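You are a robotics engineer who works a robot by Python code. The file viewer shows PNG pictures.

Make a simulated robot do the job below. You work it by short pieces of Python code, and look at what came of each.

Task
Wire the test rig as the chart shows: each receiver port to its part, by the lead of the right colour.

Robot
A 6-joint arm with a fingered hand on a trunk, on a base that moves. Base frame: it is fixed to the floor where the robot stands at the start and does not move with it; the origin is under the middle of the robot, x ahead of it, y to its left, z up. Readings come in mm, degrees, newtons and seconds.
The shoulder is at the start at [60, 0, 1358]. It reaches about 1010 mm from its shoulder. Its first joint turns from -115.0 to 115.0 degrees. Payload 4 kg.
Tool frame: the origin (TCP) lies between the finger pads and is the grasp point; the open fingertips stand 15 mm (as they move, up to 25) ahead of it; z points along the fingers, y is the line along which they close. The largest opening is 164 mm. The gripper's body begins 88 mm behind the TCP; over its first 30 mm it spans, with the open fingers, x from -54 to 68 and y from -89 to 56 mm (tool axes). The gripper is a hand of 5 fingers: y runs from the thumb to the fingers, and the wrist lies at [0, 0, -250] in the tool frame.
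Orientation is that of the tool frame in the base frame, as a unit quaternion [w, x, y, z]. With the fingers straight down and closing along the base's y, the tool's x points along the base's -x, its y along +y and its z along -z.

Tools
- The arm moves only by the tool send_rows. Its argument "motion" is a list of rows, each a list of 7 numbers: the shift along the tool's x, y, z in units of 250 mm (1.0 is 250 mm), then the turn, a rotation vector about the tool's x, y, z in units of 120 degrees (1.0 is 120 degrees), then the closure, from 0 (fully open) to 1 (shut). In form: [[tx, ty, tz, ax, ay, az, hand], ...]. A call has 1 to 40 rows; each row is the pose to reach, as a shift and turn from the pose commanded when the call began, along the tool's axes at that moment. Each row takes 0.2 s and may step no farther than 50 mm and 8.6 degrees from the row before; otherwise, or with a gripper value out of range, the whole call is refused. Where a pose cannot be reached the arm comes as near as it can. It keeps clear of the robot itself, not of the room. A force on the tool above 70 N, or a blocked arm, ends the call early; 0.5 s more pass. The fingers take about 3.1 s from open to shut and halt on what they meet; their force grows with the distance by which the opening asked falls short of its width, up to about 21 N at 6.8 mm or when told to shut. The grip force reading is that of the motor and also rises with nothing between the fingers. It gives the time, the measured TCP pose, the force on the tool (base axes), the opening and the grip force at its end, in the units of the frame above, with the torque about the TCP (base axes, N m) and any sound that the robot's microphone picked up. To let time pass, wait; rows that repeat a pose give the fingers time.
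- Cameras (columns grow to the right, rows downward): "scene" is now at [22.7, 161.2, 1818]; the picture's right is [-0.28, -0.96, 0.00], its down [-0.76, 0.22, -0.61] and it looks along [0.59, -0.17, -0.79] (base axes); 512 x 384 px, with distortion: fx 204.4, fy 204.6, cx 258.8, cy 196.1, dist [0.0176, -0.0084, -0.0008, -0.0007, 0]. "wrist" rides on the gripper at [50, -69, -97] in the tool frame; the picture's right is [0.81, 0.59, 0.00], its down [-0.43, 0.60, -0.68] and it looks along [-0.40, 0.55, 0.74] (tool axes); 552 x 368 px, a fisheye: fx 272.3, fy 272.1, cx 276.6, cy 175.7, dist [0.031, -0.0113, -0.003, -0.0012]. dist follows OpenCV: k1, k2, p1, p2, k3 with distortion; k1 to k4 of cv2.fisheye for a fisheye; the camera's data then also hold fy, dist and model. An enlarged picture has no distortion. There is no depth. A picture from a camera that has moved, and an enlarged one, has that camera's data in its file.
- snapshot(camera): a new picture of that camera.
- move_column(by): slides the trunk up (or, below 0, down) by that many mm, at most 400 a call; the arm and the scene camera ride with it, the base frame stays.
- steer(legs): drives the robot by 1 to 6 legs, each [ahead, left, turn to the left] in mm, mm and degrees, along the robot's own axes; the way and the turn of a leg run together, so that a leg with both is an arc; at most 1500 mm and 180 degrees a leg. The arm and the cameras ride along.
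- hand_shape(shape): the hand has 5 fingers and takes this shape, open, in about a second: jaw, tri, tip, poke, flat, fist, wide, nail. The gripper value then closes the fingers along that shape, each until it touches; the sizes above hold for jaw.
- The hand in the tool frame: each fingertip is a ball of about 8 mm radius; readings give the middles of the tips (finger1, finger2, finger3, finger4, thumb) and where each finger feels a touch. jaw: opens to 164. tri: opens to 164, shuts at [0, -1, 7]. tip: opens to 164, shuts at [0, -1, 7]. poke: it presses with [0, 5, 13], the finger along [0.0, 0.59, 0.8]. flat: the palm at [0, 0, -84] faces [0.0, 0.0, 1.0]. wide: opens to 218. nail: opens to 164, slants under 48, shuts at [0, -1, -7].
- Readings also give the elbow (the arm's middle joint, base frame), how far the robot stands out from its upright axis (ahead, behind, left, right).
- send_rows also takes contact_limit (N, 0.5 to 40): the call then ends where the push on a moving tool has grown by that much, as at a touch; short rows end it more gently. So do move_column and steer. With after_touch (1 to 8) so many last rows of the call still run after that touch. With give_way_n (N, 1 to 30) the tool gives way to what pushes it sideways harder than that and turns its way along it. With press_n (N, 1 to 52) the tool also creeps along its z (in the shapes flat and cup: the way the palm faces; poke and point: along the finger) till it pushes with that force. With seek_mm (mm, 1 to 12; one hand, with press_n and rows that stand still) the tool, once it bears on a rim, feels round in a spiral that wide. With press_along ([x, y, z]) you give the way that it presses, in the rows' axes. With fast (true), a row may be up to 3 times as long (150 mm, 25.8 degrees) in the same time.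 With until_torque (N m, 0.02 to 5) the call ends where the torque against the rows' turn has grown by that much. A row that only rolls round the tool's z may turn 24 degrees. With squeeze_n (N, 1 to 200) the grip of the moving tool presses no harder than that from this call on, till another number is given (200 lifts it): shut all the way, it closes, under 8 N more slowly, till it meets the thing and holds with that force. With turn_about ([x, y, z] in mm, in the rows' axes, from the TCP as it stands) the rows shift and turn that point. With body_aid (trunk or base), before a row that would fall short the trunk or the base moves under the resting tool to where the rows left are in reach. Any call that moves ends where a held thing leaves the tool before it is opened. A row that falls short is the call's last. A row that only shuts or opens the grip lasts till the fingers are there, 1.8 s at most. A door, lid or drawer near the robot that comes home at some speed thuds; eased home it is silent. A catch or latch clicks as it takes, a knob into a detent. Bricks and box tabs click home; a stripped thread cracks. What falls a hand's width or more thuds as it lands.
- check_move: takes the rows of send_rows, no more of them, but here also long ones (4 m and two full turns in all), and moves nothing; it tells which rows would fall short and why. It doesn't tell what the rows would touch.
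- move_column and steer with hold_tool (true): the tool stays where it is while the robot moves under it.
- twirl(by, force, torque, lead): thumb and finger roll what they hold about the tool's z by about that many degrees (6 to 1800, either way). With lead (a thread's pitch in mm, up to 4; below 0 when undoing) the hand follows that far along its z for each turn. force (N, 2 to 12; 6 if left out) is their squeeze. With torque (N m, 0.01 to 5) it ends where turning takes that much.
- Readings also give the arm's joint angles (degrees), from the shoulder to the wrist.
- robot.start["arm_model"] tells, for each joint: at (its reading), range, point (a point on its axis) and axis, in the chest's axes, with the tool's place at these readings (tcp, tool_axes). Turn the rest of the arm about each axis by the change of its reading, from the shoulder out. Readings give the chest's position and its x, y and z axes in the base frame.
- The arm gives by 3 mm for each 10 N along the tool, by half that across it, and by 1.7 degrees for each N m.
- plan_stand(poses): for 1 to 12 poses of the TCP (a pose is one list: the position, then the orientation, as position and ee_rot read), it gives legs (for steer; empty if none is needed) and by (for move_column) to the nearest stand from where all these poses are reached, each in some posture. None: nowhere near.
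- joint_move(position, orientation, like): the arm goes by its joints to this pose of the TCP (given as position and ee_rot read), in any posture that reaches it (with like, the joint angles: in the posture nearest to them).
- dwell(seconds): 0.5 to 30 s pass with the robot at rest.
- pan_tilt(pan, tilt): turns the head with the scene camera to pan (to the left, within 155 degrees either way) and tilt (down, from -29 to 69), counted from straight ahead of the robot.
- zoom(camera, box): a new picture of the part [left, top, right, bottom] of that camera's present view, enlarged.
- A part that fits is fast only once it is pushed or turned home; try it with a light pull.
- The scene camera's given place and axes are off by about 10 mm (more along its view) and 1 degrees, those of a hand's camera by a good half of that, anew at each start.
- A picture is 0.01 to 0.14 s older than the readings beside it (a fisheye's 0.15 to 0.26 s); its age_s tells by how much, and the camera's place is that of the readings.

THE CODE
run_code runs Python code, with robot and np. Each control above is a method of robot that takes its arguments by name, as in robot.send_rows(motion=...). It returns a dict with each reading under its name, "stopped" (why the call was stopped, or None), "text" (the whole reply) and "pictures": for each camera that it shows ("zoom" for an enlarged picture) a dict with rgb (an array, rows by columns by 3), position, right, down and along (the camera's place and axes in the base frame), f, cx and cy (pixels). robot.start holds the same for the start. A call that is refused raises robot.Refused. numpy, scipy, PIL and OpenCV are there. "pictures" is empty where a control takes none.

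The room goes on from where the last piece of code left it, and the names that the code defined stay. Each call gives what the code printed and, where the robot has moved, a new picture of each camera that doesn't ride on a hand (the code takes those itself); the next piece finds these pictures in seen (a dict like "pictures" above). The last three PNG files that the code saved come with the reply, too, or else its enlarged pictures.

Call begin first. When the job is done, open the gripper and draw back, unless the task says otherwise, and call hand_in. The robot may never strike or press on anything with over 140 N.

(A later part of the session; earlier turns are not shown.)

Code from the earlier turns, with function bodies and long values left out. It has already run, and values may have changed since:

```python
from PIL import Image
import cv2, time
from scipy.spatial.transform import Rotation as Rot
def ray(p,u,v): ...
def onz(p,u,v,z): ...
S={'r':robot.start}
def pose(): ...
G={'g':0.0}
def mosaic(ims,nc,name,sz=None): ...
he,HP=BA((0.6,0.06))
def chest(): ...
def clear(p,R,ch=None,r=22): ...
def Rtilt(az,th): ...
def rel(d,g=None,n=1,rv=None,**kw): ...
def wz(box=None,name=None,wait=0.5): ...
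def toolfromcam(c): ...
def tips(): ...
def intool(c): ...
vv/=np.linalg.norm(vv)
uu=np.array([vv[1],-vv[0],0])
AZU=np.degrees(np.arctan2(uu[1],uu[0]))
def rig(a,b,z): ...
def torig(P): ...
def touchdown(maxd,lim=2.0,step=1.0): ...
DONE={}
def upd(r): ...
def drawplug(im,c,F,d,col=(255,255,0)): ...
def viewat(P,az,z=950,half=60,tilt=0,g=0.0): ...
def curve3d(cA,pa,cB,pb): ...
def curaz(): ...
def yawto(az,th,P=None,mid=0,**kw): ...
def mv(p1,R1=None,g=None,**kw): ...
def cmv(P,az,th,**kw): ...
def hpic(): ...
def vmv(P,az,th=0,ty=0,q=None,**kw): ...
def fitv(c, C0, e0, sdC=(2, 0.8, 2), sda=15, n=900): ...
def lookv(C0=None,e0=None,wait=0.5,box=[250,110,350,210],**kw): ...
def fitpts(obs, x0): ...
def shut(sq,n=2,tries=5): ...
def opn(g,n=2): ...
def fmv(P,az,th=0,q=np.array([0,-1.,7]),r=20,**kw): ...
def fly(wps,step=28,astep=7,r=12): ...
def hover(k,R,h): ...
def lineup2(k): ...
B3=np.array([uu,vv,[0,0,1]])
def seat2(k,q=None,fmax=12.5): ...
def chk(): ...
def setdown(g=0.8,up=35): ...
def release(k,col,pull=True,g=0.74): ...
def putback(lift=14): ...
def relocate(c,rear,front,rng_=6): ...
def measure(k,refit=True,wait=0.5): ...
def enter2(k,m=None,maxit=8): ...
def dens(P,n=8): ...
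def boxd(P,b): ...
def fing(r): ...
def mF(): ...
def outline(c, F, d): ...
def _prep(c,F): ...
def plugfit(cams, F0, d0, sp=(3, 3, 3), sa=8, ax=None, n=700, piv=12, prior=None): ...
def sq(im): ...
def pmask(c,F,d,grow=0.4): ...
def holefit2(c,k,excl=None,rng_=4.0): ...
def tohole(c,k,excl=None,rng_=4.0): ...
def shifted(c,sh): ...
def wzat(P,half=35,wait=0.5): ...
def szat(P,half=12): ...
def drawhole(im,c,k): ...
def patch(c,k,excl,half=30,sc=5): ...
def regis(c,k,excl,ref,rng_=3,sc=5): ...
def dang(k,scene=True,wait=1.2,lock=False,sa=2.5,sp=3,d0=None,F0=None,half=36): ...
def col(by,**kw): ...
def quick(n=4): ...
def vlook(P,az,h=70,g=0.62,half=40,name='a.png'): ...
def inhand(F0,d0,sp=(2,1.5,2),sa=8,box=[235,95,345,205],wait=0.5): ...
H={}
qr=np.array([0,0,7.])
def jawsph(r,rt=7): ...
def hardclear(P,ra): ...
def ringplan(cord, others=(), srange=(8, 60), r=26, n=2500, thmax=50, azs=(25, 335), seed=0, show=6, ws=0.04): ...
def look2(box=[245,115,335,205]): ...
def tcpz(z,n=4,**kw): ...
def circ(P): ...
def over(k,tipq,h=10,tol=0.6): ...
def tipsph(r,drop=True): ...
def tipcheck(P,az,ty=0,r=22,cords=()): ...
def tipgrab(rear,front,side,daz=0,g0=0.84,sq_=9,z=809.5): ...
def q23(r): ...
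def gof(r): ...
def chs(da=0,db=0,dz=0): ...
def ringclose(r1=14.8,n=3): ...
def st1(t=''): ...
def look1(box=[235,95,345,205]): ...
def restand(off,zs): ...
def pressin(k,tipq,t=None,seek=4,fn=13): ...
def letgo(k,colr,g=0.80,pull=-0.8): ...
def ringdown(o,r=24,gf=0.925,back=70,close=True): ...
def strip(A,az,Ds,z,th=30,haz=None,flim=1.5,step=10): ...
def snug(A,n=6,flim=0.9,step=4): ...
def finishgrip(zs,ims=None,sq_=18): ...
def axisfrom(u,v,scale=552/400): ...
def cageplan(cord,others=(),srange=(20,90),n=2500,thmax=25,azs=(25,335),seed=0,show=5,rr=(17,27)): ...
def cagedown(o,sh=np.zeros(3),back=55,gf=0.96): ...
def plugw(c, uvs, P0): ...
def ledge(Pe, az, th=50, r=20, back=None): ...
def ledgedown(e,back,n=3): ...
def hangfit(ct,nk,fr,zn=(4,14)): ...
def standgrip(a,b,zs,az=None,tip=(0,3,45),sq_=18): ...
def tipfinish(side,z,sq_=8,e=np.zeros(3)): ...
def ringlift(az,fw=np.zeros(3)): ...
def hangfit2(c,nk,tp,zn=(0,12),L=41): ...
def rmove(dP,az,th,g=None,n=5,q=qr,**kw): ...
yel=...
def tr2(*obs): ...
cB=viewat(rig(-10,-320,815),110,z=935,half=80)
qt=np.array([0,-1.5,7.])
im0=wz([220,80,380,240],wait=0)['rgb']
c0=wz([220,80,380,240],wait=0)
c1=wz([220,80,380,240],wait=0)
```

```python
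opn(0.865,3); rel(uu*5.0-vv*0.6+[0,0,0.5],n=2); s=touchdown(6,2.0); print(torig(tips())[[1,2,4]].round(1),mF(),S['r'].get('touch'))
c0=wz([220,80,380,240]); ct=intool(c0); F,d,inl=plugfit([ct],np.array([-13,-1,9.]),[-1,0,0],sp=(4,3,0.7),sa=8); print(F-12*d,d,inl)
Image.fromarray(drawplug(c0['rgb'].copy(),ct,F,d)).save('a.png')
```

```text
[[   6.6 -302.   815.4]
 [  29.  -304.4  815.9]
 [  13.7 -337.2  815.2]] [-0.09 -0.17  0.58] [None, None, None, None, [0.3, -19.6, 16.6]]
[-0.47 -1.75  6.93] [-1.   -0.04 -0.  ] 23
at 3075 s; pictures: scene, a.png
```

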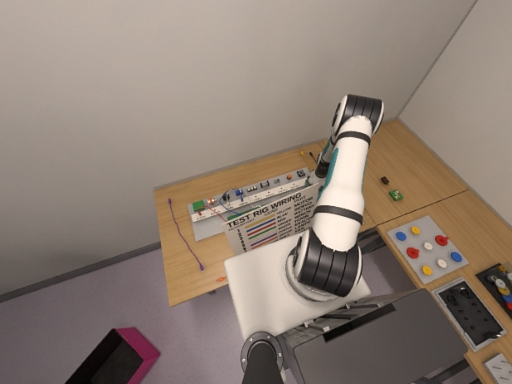

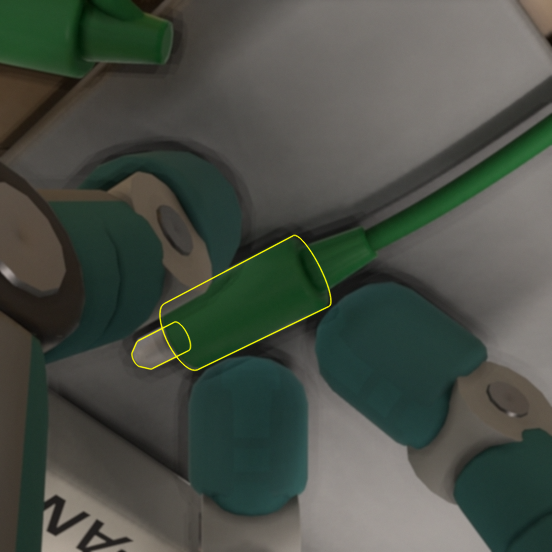

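```python
rel([0,0,0.3]); shut(8); r=rel([0,0,28],n=5); st1(); assert S['r']['finger_gap']>6 and not r['stopped']
im=inhand([-12.5,-1.5,7.5],[-1,0,0]); qrear=H['F']-24*H['d']; print(qrear)
if abs(qrear[0]-11.5)>3: qrear=np.array([11.5,-1.5,8])
vmv(rig(82,-322,846),268,0,0,qrear,step=12,astep=3); vmv(rig(59.5,-324,843),270,0,0,qrear,step=8,astep=3); st1()
c=wz([200,60,400,260]); p,R=toolfromcam(c); print(torig(p+R@qrear))
mosaic([im,c['rgb']],2,'a.png')
```

```text
shut gap 11.3 ff 7.5 f2 [ 6.7 11.2  6.2] f3 [-7.7 11.5  6.3]
[None, [5.4, 6.1, 8.0], [-6.2, 5.8, 7.7], None, [0.2, -7.0, 6.8]] [ 0.66 -0.25 -0.4 ]
 None 10.9 7.8 [None, [7.5, 5.1, 8.0], [-6.7, 5.5, 8.4], None, [1.0, -6.0, 7.6]] [[6.7, 11.2, 6.2], [0.7, -12.8, 5.0]]
in hand: centre [-1.5 -1.3  8.3] pitch -1.0 d [-1.   -0.05 -0.02] inl 12 gap 10.8 ff 7.6
[10.45 -0.69  8.47]
 None 10.7 7.4 [None, [8.0, 4.8, 8.2], [-7.5, 5.3, 8.0], None, [-0.6, -6.6, 8.3]] [[6.7, 11.2, 6.2], [-0.1, -12.2, 6.8]]
[  59.95 -322.38  841.73]
at 3082 s; pictures: scene, a.png
```

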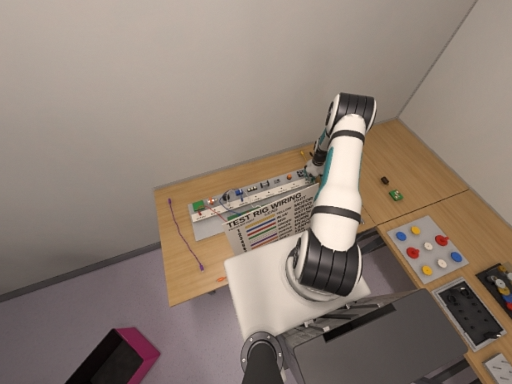

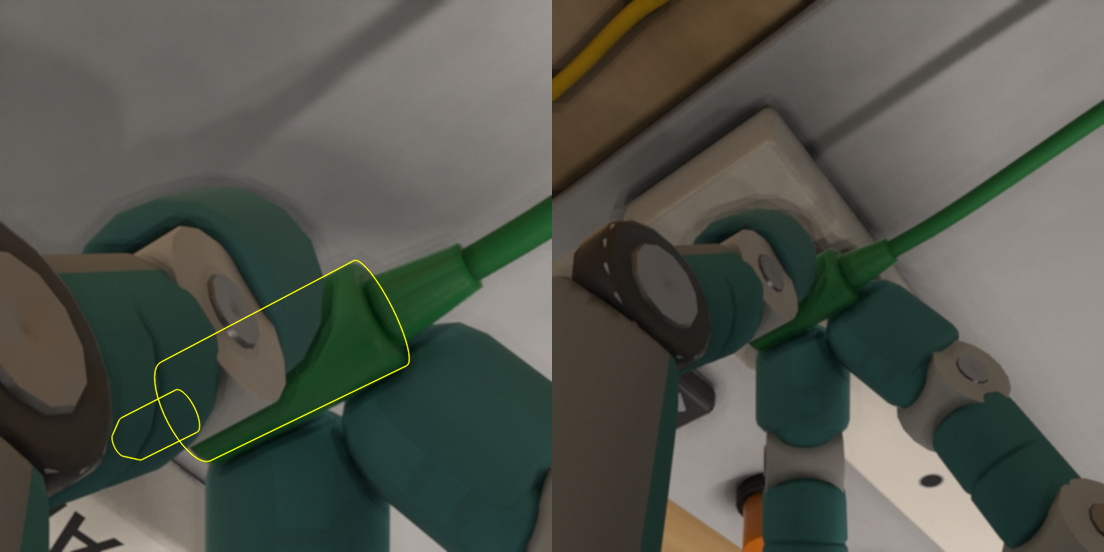

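```python
def setledge(Fr,dr,corr=np.zeros(3)):
    rel(corr+[0,0,-4],n=2); s=touchdown(10,2.0); print(s is not None,torig(tips())[[1,2,4]].round(1),mF())
    for g in (0.93,0.90,0.88): opn(g,1)
    upd(robot.dwell(seconds=0.7)); rel([0,0,1.0]); opn(0.85,2); c_a=wz([200,60,400,260],wait=1.0)
    rel([0,0,25],n=6); rel([0,0,60],n=4); c_b=wzat(Fr-20*dr,45)
    F,d,inl=plugfit([c_a,c_b],Fr,dr,sp=(3,3,1.5),sa=10); print('front',torig(F),'rear',torig(F-24*d),'neck',torig(F-33*d),B3@d,inl)
    mosaic([drawplug(c_a['rgb'].copy(),c_a,F,d),drawplug(c_b['rgb'].copy(),c_b,F,d)],2,'a.png'); return F,d
F,d=setledge(rig(83,-323,831.8),uu,-uu*0.8)
```

```text
True [[  63.1 -314.3  833.2]
 [  78.6 -313.   833.8]
 [  70.9 -336.5  833.7]] [-0.02  0.08  0.43]
front [  86.11 -322.48  827.98] rear [  62.19 -320.78  827.16] neck [  53.22 -320.15  826.85] [ 1.   -0.07  0.03] 37
at 3094 s; pictures: scene, a.png
```

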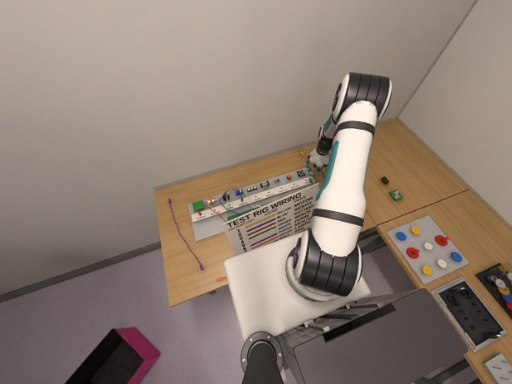

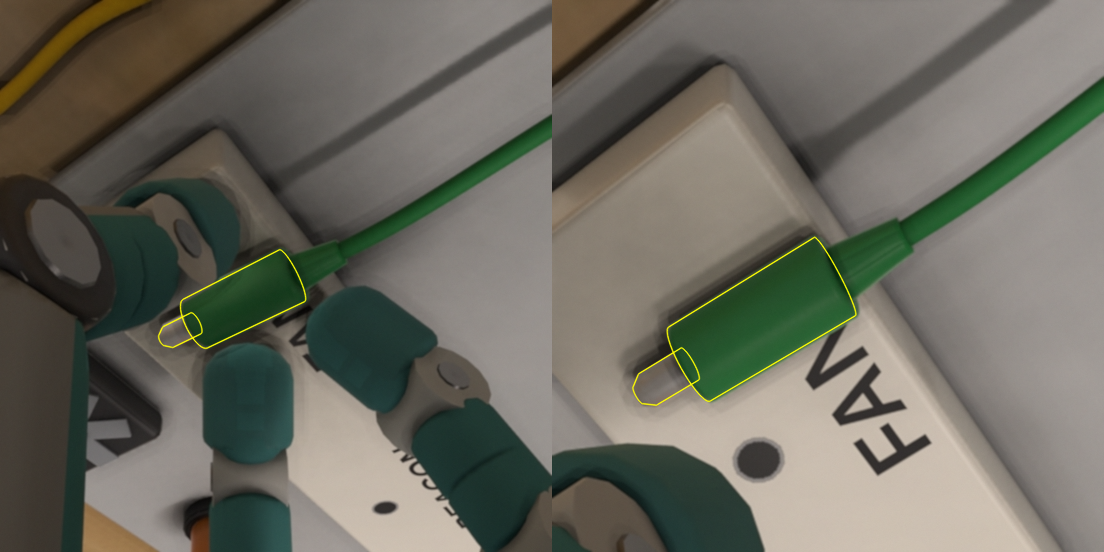

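```python
c_b=wzat(rig(65,-322,831.8),45)
F,d,inl=plugfit([c_b],rig(83.5,-324.5,831.8),uu-0.07*vv,sp=(3,3,0.1),sa=3); d[2]=0; d/=np.linalg.norm(d); print(torig(F),torig(F-33*d),B3@d,inl)
imb=drawplug(c_b['rgb'].copy(),c_b,F,d)
upd(robot.hand_shape(shape='jaw')); G['g']=0.0
dg_=d.copy(); NK=F-33*d; NK[2]=831.8; Pe=NK-2.5*d; Pe[2]=NK[2]-8; print(torig(Pe))
im=ledge(Pe,1,th=50,r=21); mosaic([imb,im],2,'a.png')
```

```text
[  84.82 -324.13  831.95] [  51.88 -322.17  831.95] [ 1.   -0.06  0.  ] 28
[  49.39 -322.03  823.8 ]
{'q': array([ 51.,  75., 101., 124.,  47.,   5.]), 'm': 33.6, 'chart': 57.0, 'wall': 273.0, 'table': 15.6}
rest [  1.83  -1.   -26.12]
at 3113 s; pictures: scene, a.png
```

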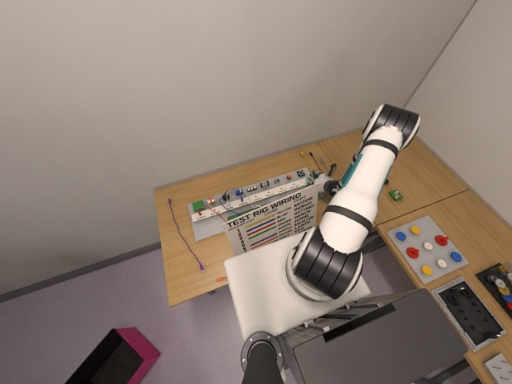

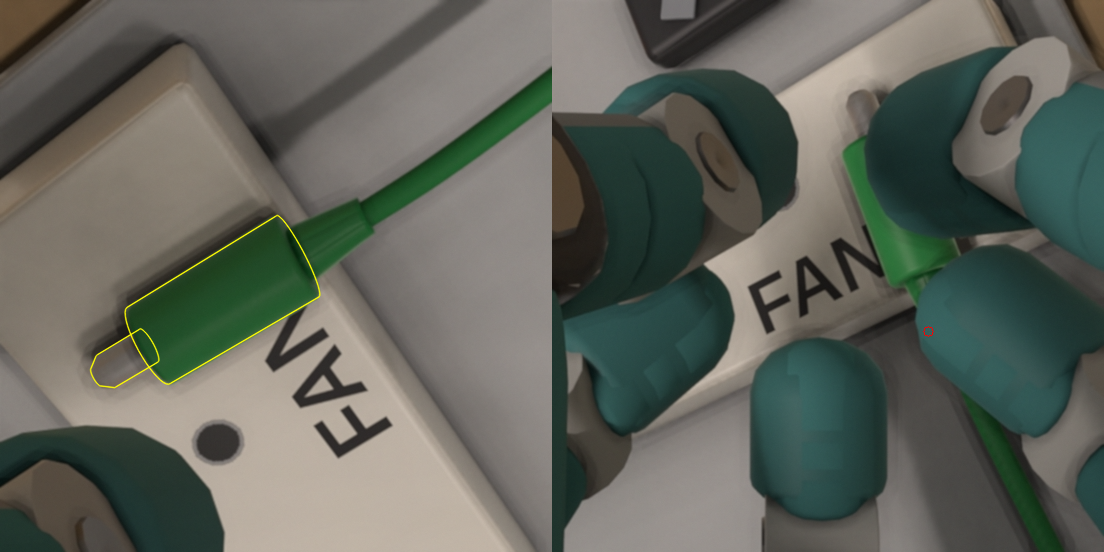

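```python
im=ledgedown(H['e']-vv*0.8-uu*0.5,-dg_); Image.fromarray(im).save('a.png'); print(torig(tips()).round(1))
```

```text
True 2.6 [-0.74  0.05  0.42] [None, [15.5, 13.8, 16.4], None, None, None]
False -0.9 [0.18 0.05 0.04] None
[[  63.7 -344.4  840.6]
 [  46.7 -336.7  822.1]
 [  46.  -310.5  821.3]
 [  62.1 -303.   840.1]
 [  73.5 -323.9  852.2]]
at 3120 s; pictures: scene, a.png
```

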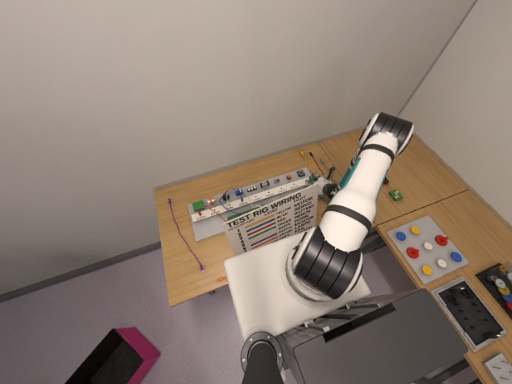

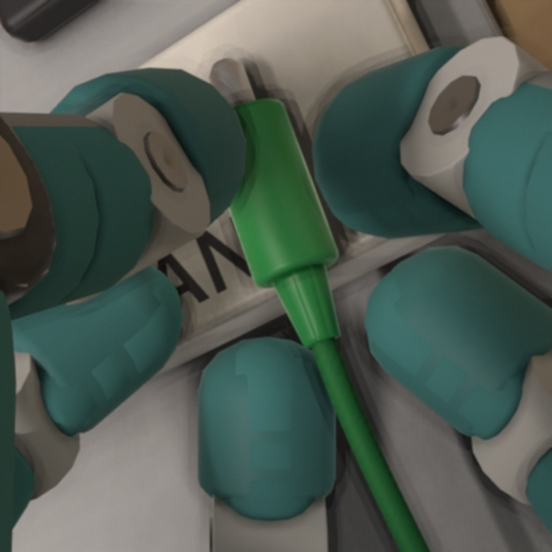

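```python
ringlift(1,dg_*1.5+[0,0,1.0]); c=wz([235,95,345,205],wait=0); Image.fromarray(c['rgb']).save('b.png')
```

```text
closed None 13.6 1.9 [[6.3, -3.0, 8.5], [3.5, 7.1, 4.2], [-5.0, 5.9, 4.1], [-6.7, -1.8, 6.7], [-0.5, -8.0, 9.5]] [[7.7, 11.4, 6.3], [0.5, -12.9, 6.5]]
[-0.25 -0.44  0.97]
lifted None 13.7 2.8 None [[7.6, 10.1, 5.3], [0.4, -13.2, 5.2]]
upright None 13.8 0.0 None [[9.4, 12.1, 6.2], [-0.4, -15.2, 6.4]]
at 3131 s; pictures: scene, a.png, b.png
```

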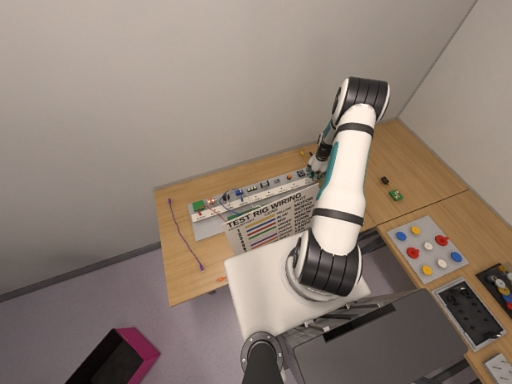

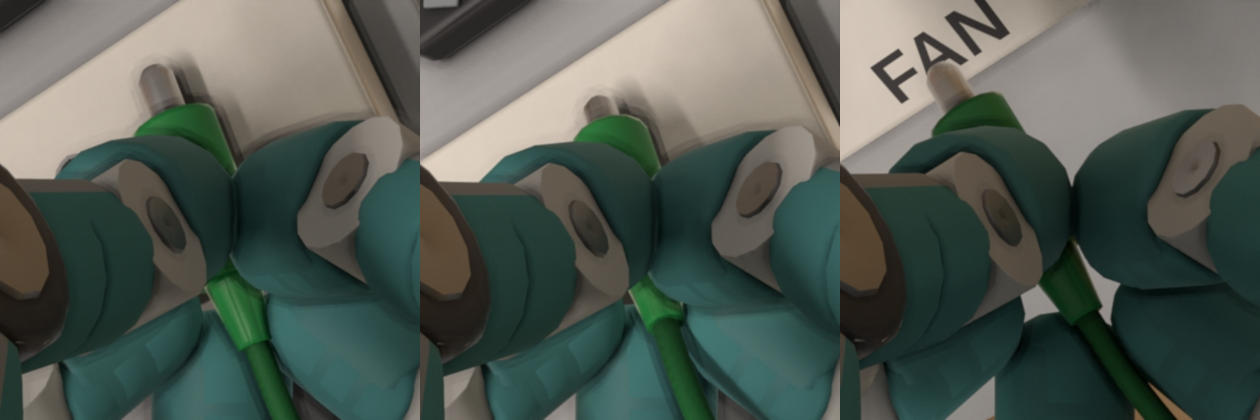

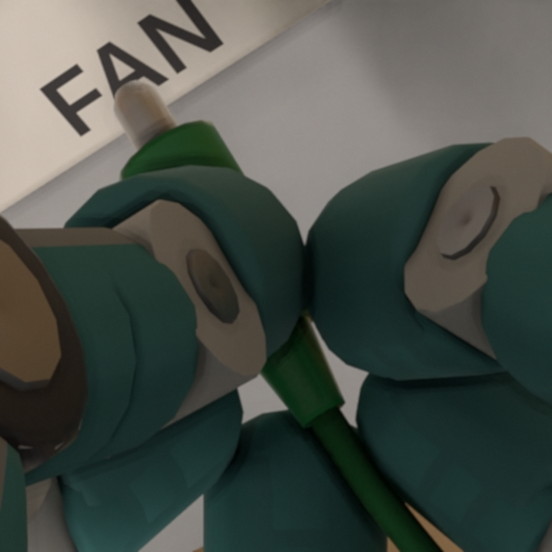

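```python
o_=hangfit2(c,(322,415),(137,95),zn=(-2,8),L=40)
for az in (10,20,30,40):
    print(az,[ (th,clear(rig(76,-325,860)-Rtilt(AZU+az,th)@qr,Rtilt(AZU+az,th),r=14)['m']) for th in (-30,-38,-45)])
print(chest()[0])
```

```text
neck [ 2.6 -0.6 -2. ] tip [ -1.7 -26.8  27.9] d [-0.11 -0.65  0.75] | world tip [  83.3 -320.2  874. ] dir [ 0.66  0.12 -0.74]
neck [1.7 1.  0. ] tip [ -2.1 -26.4  28.9] d [-0.1  -0.69  0.72] | world tip [  82.9 -319.9  873. ] dir [ 0.69  0.11 -0.72]
neck [0.8 2.6 2. ] tip [ -2.4 -26.1  29.7] d [-0.08 -0.72  0.69] | world tip [  82.5 -319.6  872.2] dir [ 0.72  0.09 -0.69]
neck [-0.1  4.2  4. ] tip [ -2.6 -25.9  30.3] d [-0.06 -0.75  0.66] | world tip [  82.3 -319.3  871.6] dir [ 0.75  0.08 -0.65]
neck [-1.   5.8  6. ] tip [ -2.7 -25.8  30.5] d [-0.04 -0.79  0.61] | world tip [  82.2 -319.2  871.4] dir [ 0.79  0.06 -0.61]
neck [-1.9  7.4  8. ] tip [ -2.6 -25.9  30.2] d [-0.02 -0.83  0.55] | world tip [  82.4 -319.4  871.7] dir [ 0.83  0.03 -0.55]
Traceback (most recent call last):
  File "code458", line 3, in <module>
    print(az,[ (th,clear(rig(76,-325,860)-Rtilt(AZU+az,th)@qr,Rtilt(AZU+az,th),r=14)['m']) for th in (-30,-38,-45)])
                   ~~~~~~~~~~~~~~~~~~~~~~~~~~~~~~~~~~~~~~~~~~~~~~~~~~~~~~~~~~~~~~~~~^^^^^
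TypeError: 'NoneType' object is not subscriptable
at 3131 s; pictures: none, as the robot has not moved
```

```python
col(-100,hold_tool=True); print(torig(pose()[0]),chest()[0])
print([(az,clear(rig(76,-325,860)-Rtilt(AZU+az,-42)@qr,Rtilt(AZU+az,-42),r=14)['m']) for az in (25,30,35,40)])
vmv(rig(62,-324,888),12,-15,0,qr,astep=4); vmv(rig(70,-324,880),24,-30,0,qr,astep=4); vmv(rig(74,-324,876),32,-40,0,qr,astep=4)
c=wz([235,95,345,205],wait=1); Image.fromarray(c['rgb']).save('a.png')
```

```text
[  56.4  -322.18  902.1 ] [ 206.2    0.7 1247.2]
[(25, -0.1), (30, 3.4), (35, 6.9), (40, 10.4)]
at 3138 s; pictures: scene, a.png
```

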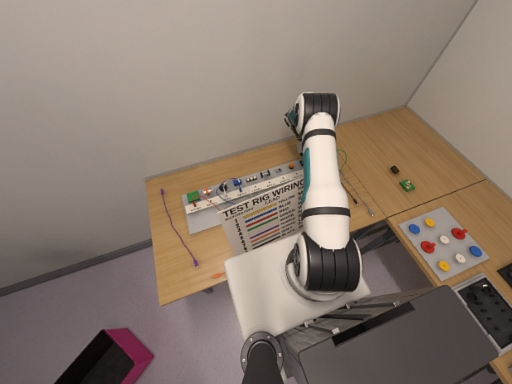

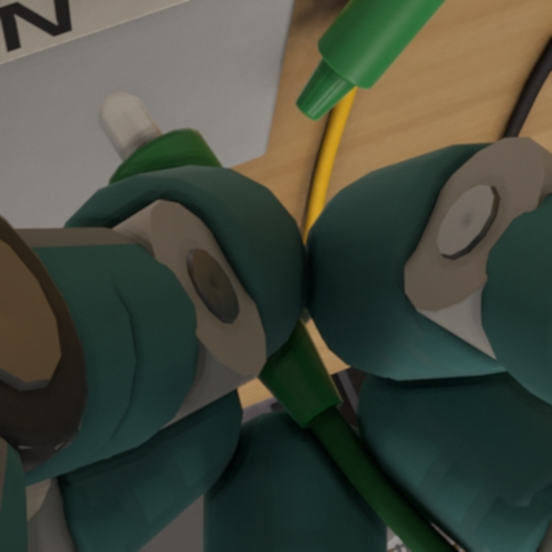

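```python
o_=hangfit2(c,(320,415),(122,105),zn=(2,4),L=40); tq=o_[0][1]
vmv(rig(80,-327,833),32,-40,0,tq,step=6,astep=3); ims=[wz([235,95,345,205])['rgb']]
for dz in (-4,-3,-2.5):
    rel([0,0,dz],n=3); c=wz([235,95,345,205]); ims.append(c['rgb']); print(torig(pose()[0]+pose()[1]@qr),mF(),S['r'].get('touch'))
mosaic(ims,4,'a.png',(400,400))
```

```text
neck [0.7 2.4 2. ] tip [ -4.3 -26.2  29.4] d [-0.12 -0.72  0.69] | world tip [  76.2 -316.7  843.3] dir [ 0.03  0.16 -0.99]
neck [-0.2  4.   4. ] tip [ -4.6 -26.   30.1] d [-0.11 -0.75  0.65] | world tip [  75.6 -316.8  843. ] dir [ 0.07  0.17 -0.98]
[  76.93 -332.07  862.65] [ 0.09 -0.1   0.51] None
[  77.15 -333.35  858.95] [-0.27 -0.02  0.72] [None, [1.9, 8.4, 4.4], [-2.8, 7.7, 6.2], None, None]
[  77.72 -334.92  857.85] [-0.24 -0.03  1.07] [None, [3.3, 9.3, 4.1], [-3.5, 7.0, 5.1], [-7.9, -3.0, 9.6], [-1.5, -9.3, 10.9]]
at 3144 s; pictures: scene, a.png
```

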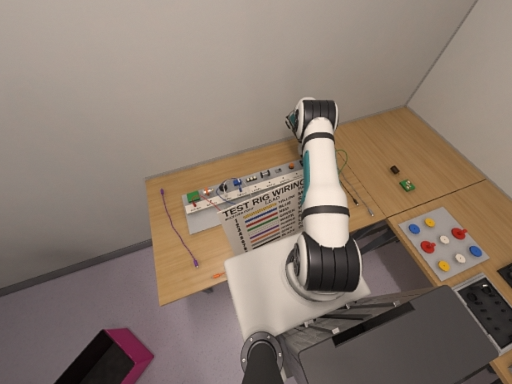

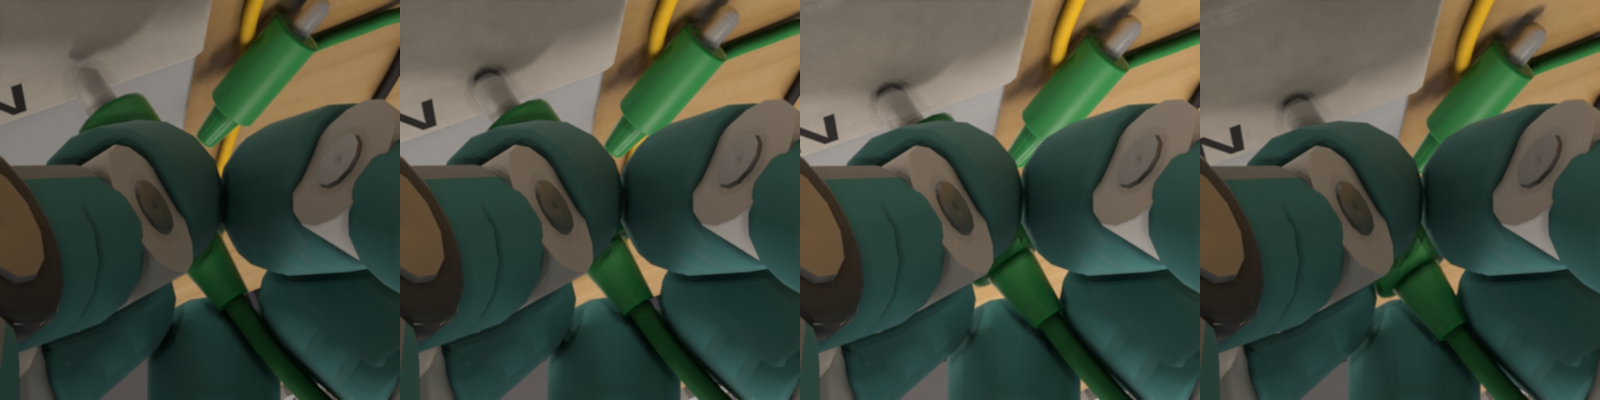

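```python
p,R=toolfromcam(c); Pp=onz(c,138,155,828.3); print(torig(Pp),torig(p+R@qr)); off=(pose()[0]+pose()[1]@qr)-(p+R@qr)
ims=[]
for th,z in ((-28,857.0),(-15,855.5),(0,853.5)):
    tgt=np.r_[Pp[:2],z]+off*[1,1,0]; rmove(tgt-(pose()[0]+pose()[1]@qr),32,th,n=5)
    c=wz([235,95,345,205]); ims.append(c['rgb']); print(torig(pose()[0]+pose()[1]@qr),mF(),S['r']['finger_gap'],S['r']['finger_force'],S['r'].get('touch'))
    if not S['r'].get('touch') or mF()[2]>6: break
mosaic(ims,len(ims),'a.png',(460,460))
```

```text
[  72.44 -326.73  828.3 ] [  76.16 -332.9   859.07]
[  74.52 -327.15  857.42] [-0.01 -0.4   0.36] 13.6 0.1 None
at 3146 s; pictures: scene, a.png
```

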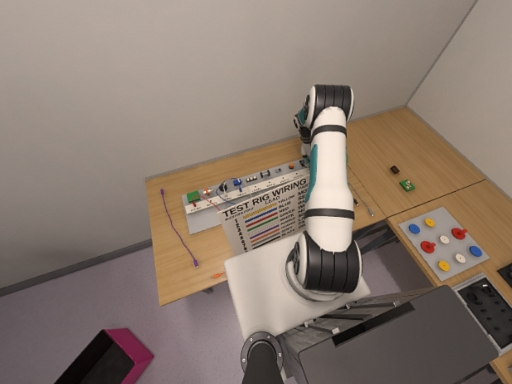

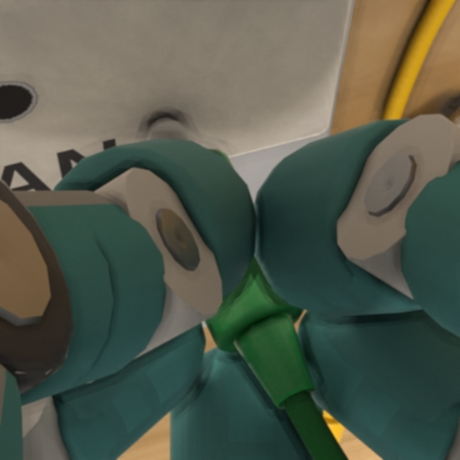

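```python
rmove(np.array([0,0,-4.2]),32,-21,n=3); shut(6); c0=wz([235,95,345,205],wait=0); st1()
tgt=np.r_[Pp[:2],853.0]+off*[1,1,0]
rmove(tgt-(pose()[0]+pose()[1]@qr),32,0,n=7); st1(); print(mF(),torig(pose()[0])); c1=wz([235,95,345,205],wait=0)
mosaic([c0['rgb'],c1['rgb']],2,'a.png')
```

```text
shut gap 10.2 ff 6.0 f2 [7.3 9.9 5.5] f3 [-7.7  9.4  7. ]
[[6.7, -2.6, 6.6], [3.7, 5.5, 4.9], [-3.3, 4.8, 5.3], [-6.3, -3.3, 7.9], [0.2, -6.7, 7.7]] [-0.71  1.39  0.6 ]
 None 10.2 6.0 [[6.7, -2.6, 6.6], [3.7, 5.5, 4.9], [-3.3, 4.8, 5.3], [-6.3, -3.3, 7.9], [0.2, -6.7, 7.7]] [[7.3, 9.9, 5.5], [-0.6, -13.0, 6.4]]
 None 10.0 6.3 [[6.7, -2.0, 7.3], [3.8, 6.1, 5.0], [-3.2, 5.4, 6.1], [-4.2, -2.4, 8.3], [0.0, -6.7, 7.2]] [[7.3, 9.9, 5.5], [-0.6, -13.0, 6.4]]
[-0.01 -0.47 -0.03] [  73.99 -329.15  859.  ]
at 3151 s; pictures: scene, a.png
```

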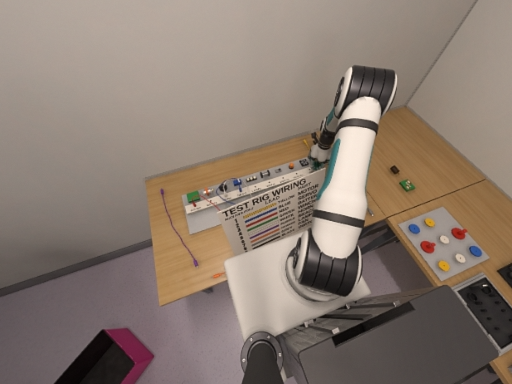

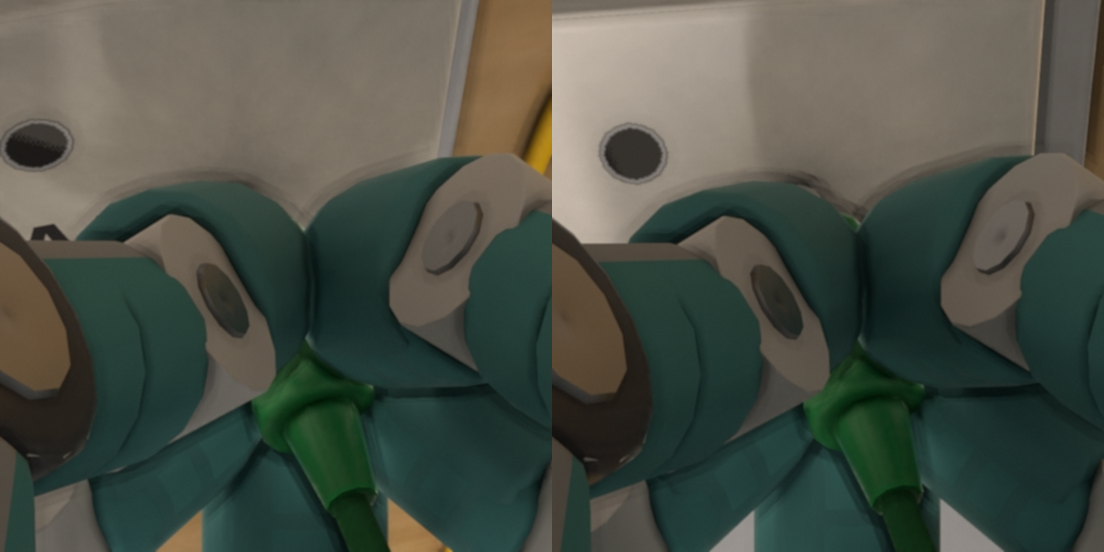

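```python
shut(18); print(mF()); s=touchdown(3,2.0); print(bool(s),pose()[0][2]-825.8,mF()); H['tipz']=pose()[0][2]-825.8
rel([0,0,14],n=4); c=wz([245,115,335,205]); H['c']=c; st1('held'); Image.fromarray(c['rgb']).save('a.png'); s_=szat(pose()[0]+[0,0,-20],9)
```

```text
shut gap 9.7 ff 17.9 f2 [7.4 9.  6.1] f3 [-6.1  8.8  5.8]
[[5.9, -1.9, 5.9], [4.3, 4.8, 5.4], [-3.7, 4.1, 5.5], [-5.5, -1.7, 7.5], [0.0, -6.5, 7.0]] [-0.5 -0.4  0.8]
[-0.22  0.08 -0.31]
True 31.800000000000068 [0.41 0.28 0.7 ]
held None 9.7 18.0 [[6.1, -1.9, 5.6], [4.4, 6.1, 4.8], [-3.8, 4.2, 5.2], [-4.3, -2.4, 6.8], [0.5, -7.1, 6.9]] [[7.4, 9.0, 6.1], [0.0, -12.8, 6.2]]
at 3155 s; pictures: scene, a.png, b.png
```

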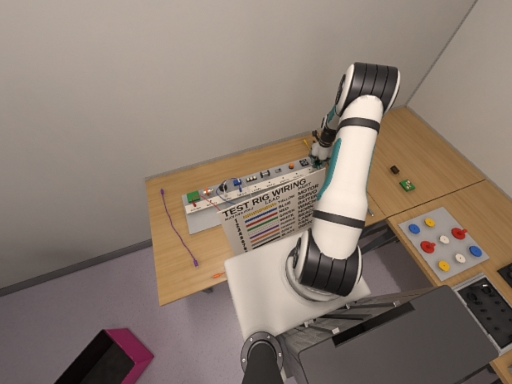

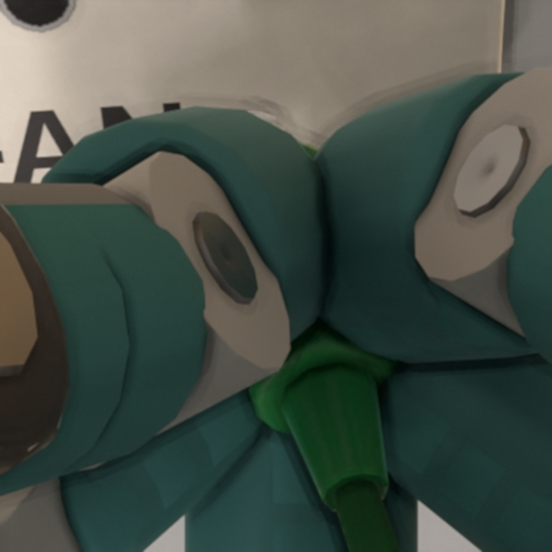

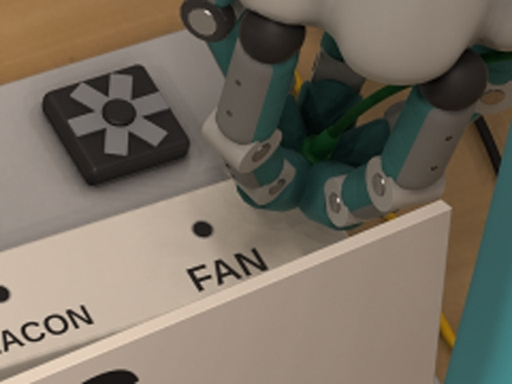

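```python
tipq,dq=axisfrom(357,497,1.0); ct=intool(H['c'])
for u,v in [(258,125),(262,135)]:
    o,r_=ray(ct,u,v); print(o+r_*(H['tipz']-2.5-o[2])/r_[2])
print(dq, curaz())
```

```text
neck [  1.2   3.8 -10.2] ring [ 0.6 -0.2  6.7] tip [ 0.1 -4.4 31.8] tilt 13.5
[ 0.3  -6.88 29.3 ]
[-0.03 -5.76 29.3 ]
[-0.03 -0.23  0.97] 32.0009258821571
at 3155 s; pictures: none, as the robot has not moved
```

```python
tipq=np.array([0.1,-5.8,31.8]); dq=np.array([-0.025,-0.22,0.975])
def Rplug(az,dq):
    R=Rtilt(AZU+az,0); v=R@dq; v=v/np.linalg.norm(v); ax=np.cross(v,[0,0,-1]); s=np.linalg.norm(ax)
    return Rot.from_rotvec(ax/max(s,1e-9)*np.arcsin(min(1,s))).as_matrix()@R
Rw=Rplug(65,dq); print(clear(HP['WINCH']-Rw@tipq+[0,0,-9],Rw,r=14))
vmv(rig(74,-329,925),40,0,0,qr,step=15); vmv(rig(70,-200,935),55,0,0,qr,step=15); mv(HP['WINCH']+[0,0,60]-Rw@tipq,Rw,step=15); st1()
mv(HP['WINCH']+[0,0,16]-Rw@tipq,Rw,step=10)
H['sh']=0; t,ims=over('WINCH',tipq,h=12); mosaic(ims[-2:],len(ims[-2:]),'a.png'); s_=szat(rig(40,-220,830),55)
```

```text
{'q': array([  2.,  50., 105., -25.,  31., 134.]), 'm': 38.0, 'chart': 140.0, 'wall': 164.0, 'table': 31.2}
 None 9.7 18.1 [[5.3, -1.5, 6.7], [4.4, 4.5, 4.4], [-3.8, 3.9, 5.1], [-5.0, -1.8, 6.7], [-0.2, -7.4, 7.6]] [[7.4, 9.0, 6.1], [0.2, -10.7, 5.8]]
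tip [-0.5 -0.1 17.7] hole 73
tip [-0.   0.3 11.3] hole 69
at 3165 s; pictures: scene, a.png, b.png
```

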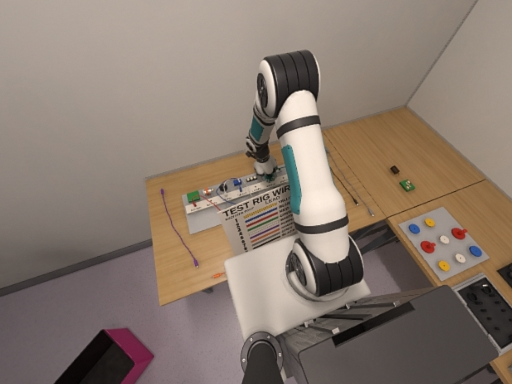

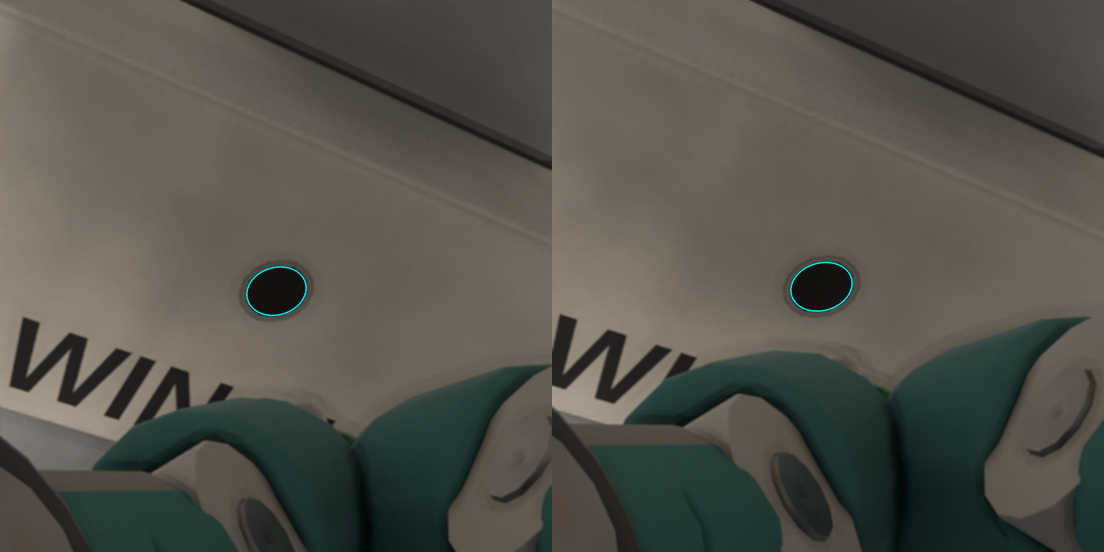

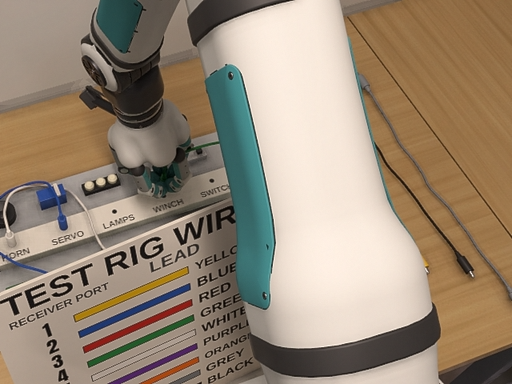

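```python
def pressin(k,tipq,t=None,seek=4,fn=13):
    if t is None: t,_=over(k,tipq,h=12)
    z0=pose()[0][2]-t[2]; rel([-t[0],-t[1],-(t[2]-2.5)],n=5); S['heard']=None
    for i in range(6):
        r=rel([0,0,-1.6],n=2); f=mF()
        if f[2]>2.5: break
    print('touch at depth',round(z0-pose()[0][2],1),f); p0=pose()[0]; al=[float(x) for x in pose()[1].T@[0,0,-1]]
    r=upd(robot.send_rows(motion=[[0,0,0,0,0,0,1.0]]*3,press_n=fn,seek_mm=seek,press_along=al)); ok=S['heard'] is not None and 'snap' in S['heard']
    print(r['stopped'],'depth',round(z0-pose()[0][2],1),B3@(pose()[0]-p0),mF(),S['heard'],S['r']['finger_gap'],S['r']['finger_force']); return ok
ok=pressin('WINCH',tipq,t)
if ok: letgo('WINCH','green')
else: Image.fromarray(wz([225,95,355,225])['rgb']).save('a.png')
```

```text
touch at depth 4.2 [0.85 1.22 3.42]
   >> heard: snap
stopped in row 3: it sank and bears again, or is held from two sides; the commanded pose is now the measured one depth 9.3 [ 0.06 -0.63 -5.1 ] [0.69 0.22 5.61] heard: snap 10.0 17.7
pull [ 1.28  1.56 -0.9 ] tcp z 849.6 None
open [ 0.22  0.3  -0.05] None
None [ 0.09 -0.29 -0.48]
[ 0.14 -0.    0.17] None
at 3185 s; pictures: scene, a.png
```

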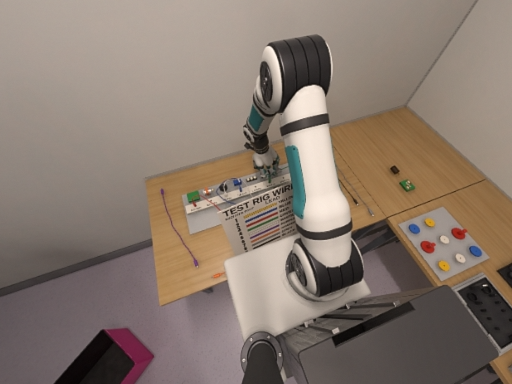

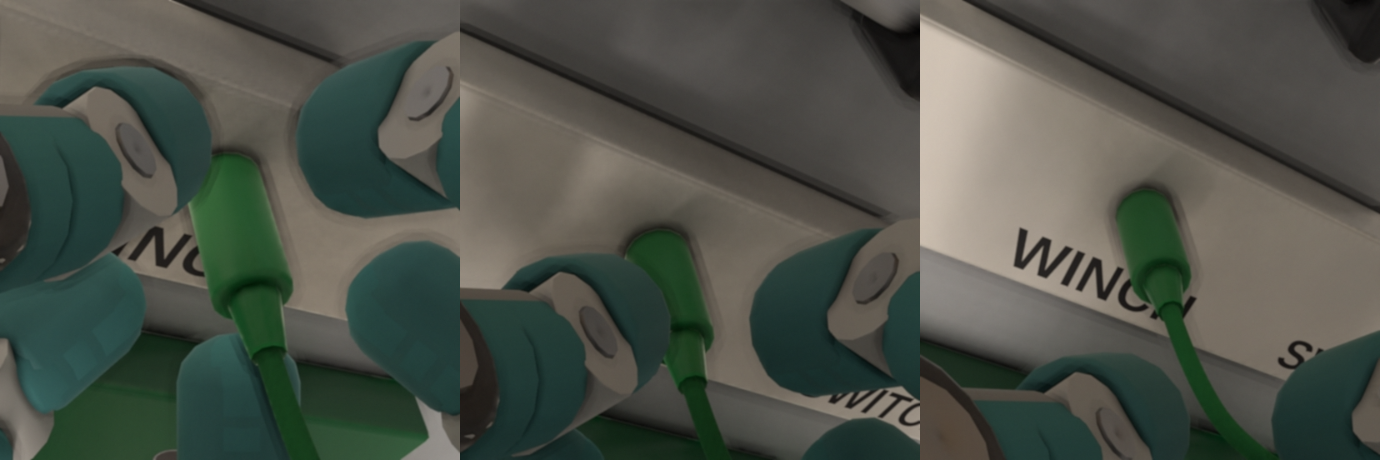

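```python
rel([0,0,50],n=5); print(mF(),S['heard']); vmv(rig(80,-120,1010),65,0,0,qr)
cA=viewat(rig(40,-230,830),20,z=1010,half=110)
yawto(150,0,rig(40,-230,1010)); cB=viewat(rig(40,-230,830),150,z=1010,half=110)
print(torig(cA['position']),torig(cB['position']))
mosaic([cA['rgb'],cB['rgb']],2,'a.png')
```

```text
[ 0.35 -0.17  0.07] None
Traceback (most recent call last):
  File "code467", line 3, in <module>
    yawto(150,0,rig(40,-230,1010)); cB=viewat(rig(40,-230,830),150,z=1010,half=110)
    ~~~~~^^^^^^^^^^^^^^^^^^^^^^^^^
  File "code153", line 7, in yawto
    for i in range(1,n): mv(P,Rtilt(AZU+a0+(a1-a0)*i/n,mid),**kw)
                         ~~^^^^^^^^^^^^^^^^^^^^^^^^^^^^^^^^^^^^^^
  File "code166", line 4, in mv
    r=_mv0(p1,R1,g,**kw); p,R=pose(); e=np.linalg.norm(p-p1); ea=np.degrees(Rot.from_matrix(R.T@R1).magnitude())
  File "code28", line 15, in mv
    if c is None or c['m']<1.5 or c['chart']<mc or c['wall']<mw or c['table']<mt: raise RuntimeError(f'unsafe path {c}')
                                                                                  ^^^^^^^^^^^^^^^^^^^^^^^^^^^^^^^^^^^^^^
RuntimeError: unsafe path {'m': 35.3, 'chart': 8.0, 'wall': 184.0, 'table': 195.0}
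at 3191 s; pictures: scene, 4011_zoom.png
```

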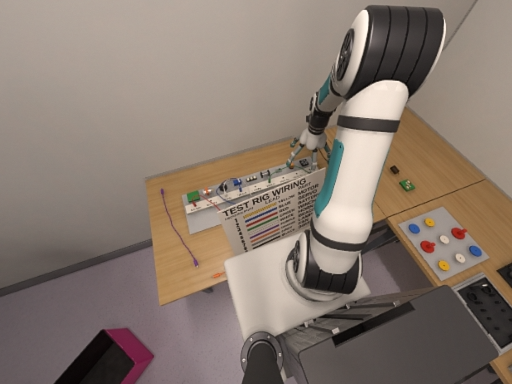

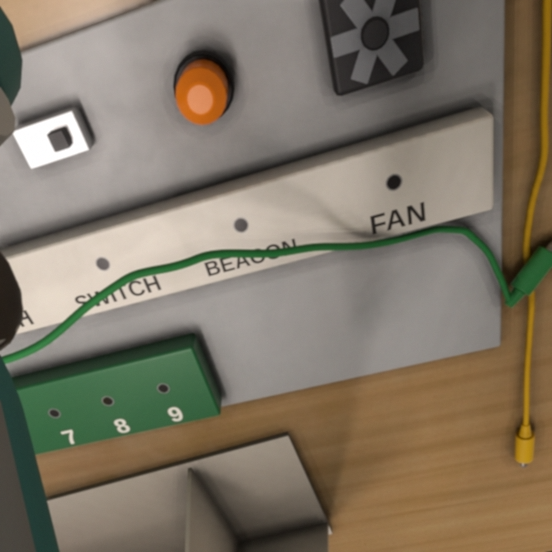

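```python
yawto(195,0,rig(110,-260,1000)); cB=viewat(rig(60,-250,840),195,z=980,half=110)
print(torig(cA['position']),torig(cB['position']))
mosaic([cA['rgb'],cB['rgb']],2,'a.png')
```

```text
Traceback (most recent call last):
  File "code468", line 1, in <module>
    yawto(195,0,rig(110,-260,1000)); cB=viewat(rig(60,-250,840),195,z=980,half=110)
                                        ~~~~~~^^^^^^^^^^^^^^^^^^^^^^^^^^^^^^^^^^^^^
  File "code121", line 3, in viewat
    p,R=aimpose(np.array(P,float),z,AZU+az-90,tilt,up=14); mv(p,R,g=g)
                                                           ~~^^^^^^^^^
  File "code166", line 4, in mv
    r=_mv0(p1,R1,g,**kw); p,R=pose(); e=np.linalg.norm(p-p1); ea=np.degrees(Rot.from_matrix(R.T@R1).magnitude())
  File "code28", line 15, in mv
    if c is None or c['m']<1.5 or c['chart']<mc or c['wall']<mw or c['table']<mt: raise RuntimeError(f'unsafe path {c}')
                                                                                  ^^^^^^^^^^^^^^^^^^^^^^^^^^^^^^^^^^^^^^
RuntimeError: unsafe path {'m': 33.0, 'chart': 7.0, 'wall': 122.0, 'table': 165.0}
at 3200 s; pictures: scene
```

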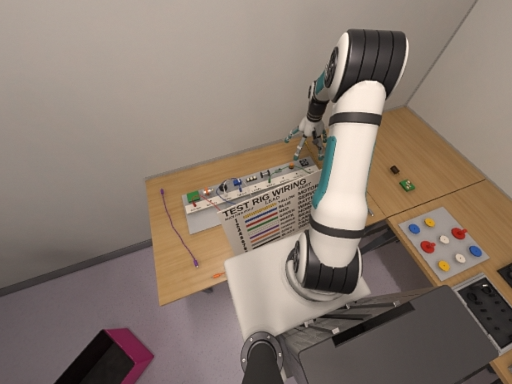

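```python
cB=viewat(rig(90,-250,840),195,z=980,half=120)
print(torig(cA['position']),torig(cB['position']))
mosaic([cA['rgb'],cB['rgb']],2,'a.png')
```

```text
[ 193.51 -264.54 1105.1 ] [ -37.64 -208.85 1076.46]
at 3201 s; pictures: scene, a.png
```

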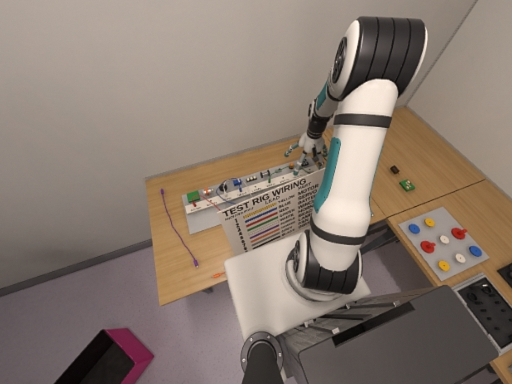

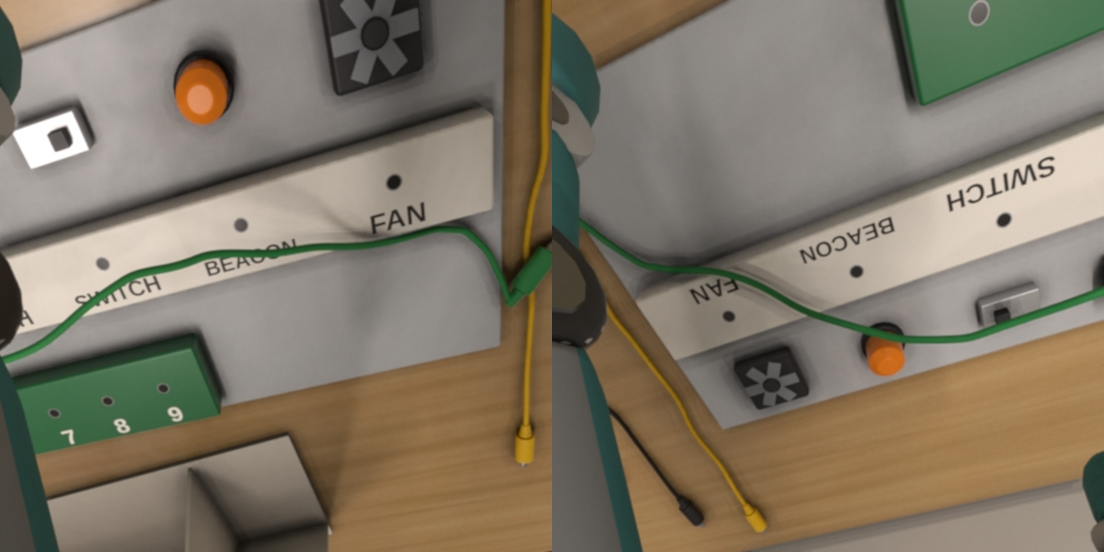

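```python
pa=[(510,300),(497,268),(480,243),(462,231),(440,231),(400,239),(370,245),(330,248),(280,252),(230,254),(200,258),(160,270),(130,277),(100,298),(65,326),(35,347),(5,360)]
pb=[(30,224),(60,245),(90,263),(115,268),(150,271),(185,278),(215,291),(250,310),(290,323),(330,335),(370,340),(415,337),(460,322),(505,307),(552,290)]
cv=curve3d(cA,pa,cB,pb); print(cv.round(1))
```

```text
[[  11.9 -351.8  829.9    4.6]
 [  19.5 -355.5  811.     0. ]
 [  36.2 -347.1  809.8    0.1]
 [  47.2 -337.2  812.7    0. ]
 [  52.3 -325.3  816.9    0.1]
 [  58.1 -303.6  826.     0. ]
 [  63.1 -287.9  834.5    0. ]
 [  73.4 -268.4  848.3    0.1]
 [  85.2 -246.4  864.5    0.1]
 [  94.9 -226.2  874.9    0. ]
 [  98.8 -214.5  880.     0.1]
 [ 101.2 -198.3  886.7    0.1]
 [ 102.8 -185.7  889.1    0.1]
 [  99.1 -171.2  893.2    0.1]
 [  93.8 -153.9  899.3    0. ]
 [  89.9 -138.7  903.1    0.1]
 [  90.  -132.6  907.2    6. ]]
at 3201 s; pictures: none, as the robot has not moved
```

```python
DONE['WINCH']='green'
gcord=np.vstack([[[5,-358,812]],cv[1:-1,:3],[[87,-110,900],[86,-88,885],[86,-77,860]]])
res=ringplan(gcord,[yel],srange=(110,170),r=22,n=1500,azs=(215,275),thmax=35,ws=0.0)
```

```text
score s az th ty | angle cord hard other | point | m chart
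[[   3.6  152.3  254.3   20.8   12.5   35.     4.1   18.    99.    81.9 -252.6  859.9   29.9  145. ]
 [   3.5  154.5  245.4   22.9    1.6   34.6    3.9   20.8   99.    82.8 -250.9  861.1   39.3  128. ]
 [   3.5  154.5  246.9   22.4    3.2   35.     3.9   20.7   99.    82.8 -250.9  861.1   38.4  131. ]
 [   3.3  128.7  237.5   26.1   -4.7   31.4    3.8    5.3   94.5   72.5 -270.1  847.1   41.8  119. ]
 [   3.3  135.   252.4   26.2   10.    30.2    3.9    7.6   99.    75.  -265.4  850.5   31.4  139. ]
 [   3.2  159.4  255.8   23.6   12.6   35.4    3.9   21.1   99.    84.7 -247.3  863.8   29.   148. ]]
at 3201 s; pictures: none, as the robot has not moved
```

```python
o=res[1]; S['heard']=None
ringdown(o,r=22,gf=0.935); im0=np.array(Image.open('a.png'))
for tr in range(2):
    if not rel([0,0,18],n=5)['stopped']: break
c=wz([215,65,375,225]); st1(); print(mF())
Image.fromarray(np.hstack([im0,cv2.resize(c['rgb'],(460,460))])).save('a.png')
```

```text
corr [ 0.19 -1.55 -0.46]
None None [ 0.14  0.2  -0.12]
closed None 10.1 0.0 None [[7.7, 11.0, 7.0], [-0.5, -14.2, 6.8]]
 None 10.1 0.1 None [[7.7, 11.0, 7.0], [-0.5, -14.2, 6.8]]
[ 0.15 -0.43  0.13]
at 3218 s; pictures: scene, a.png
```

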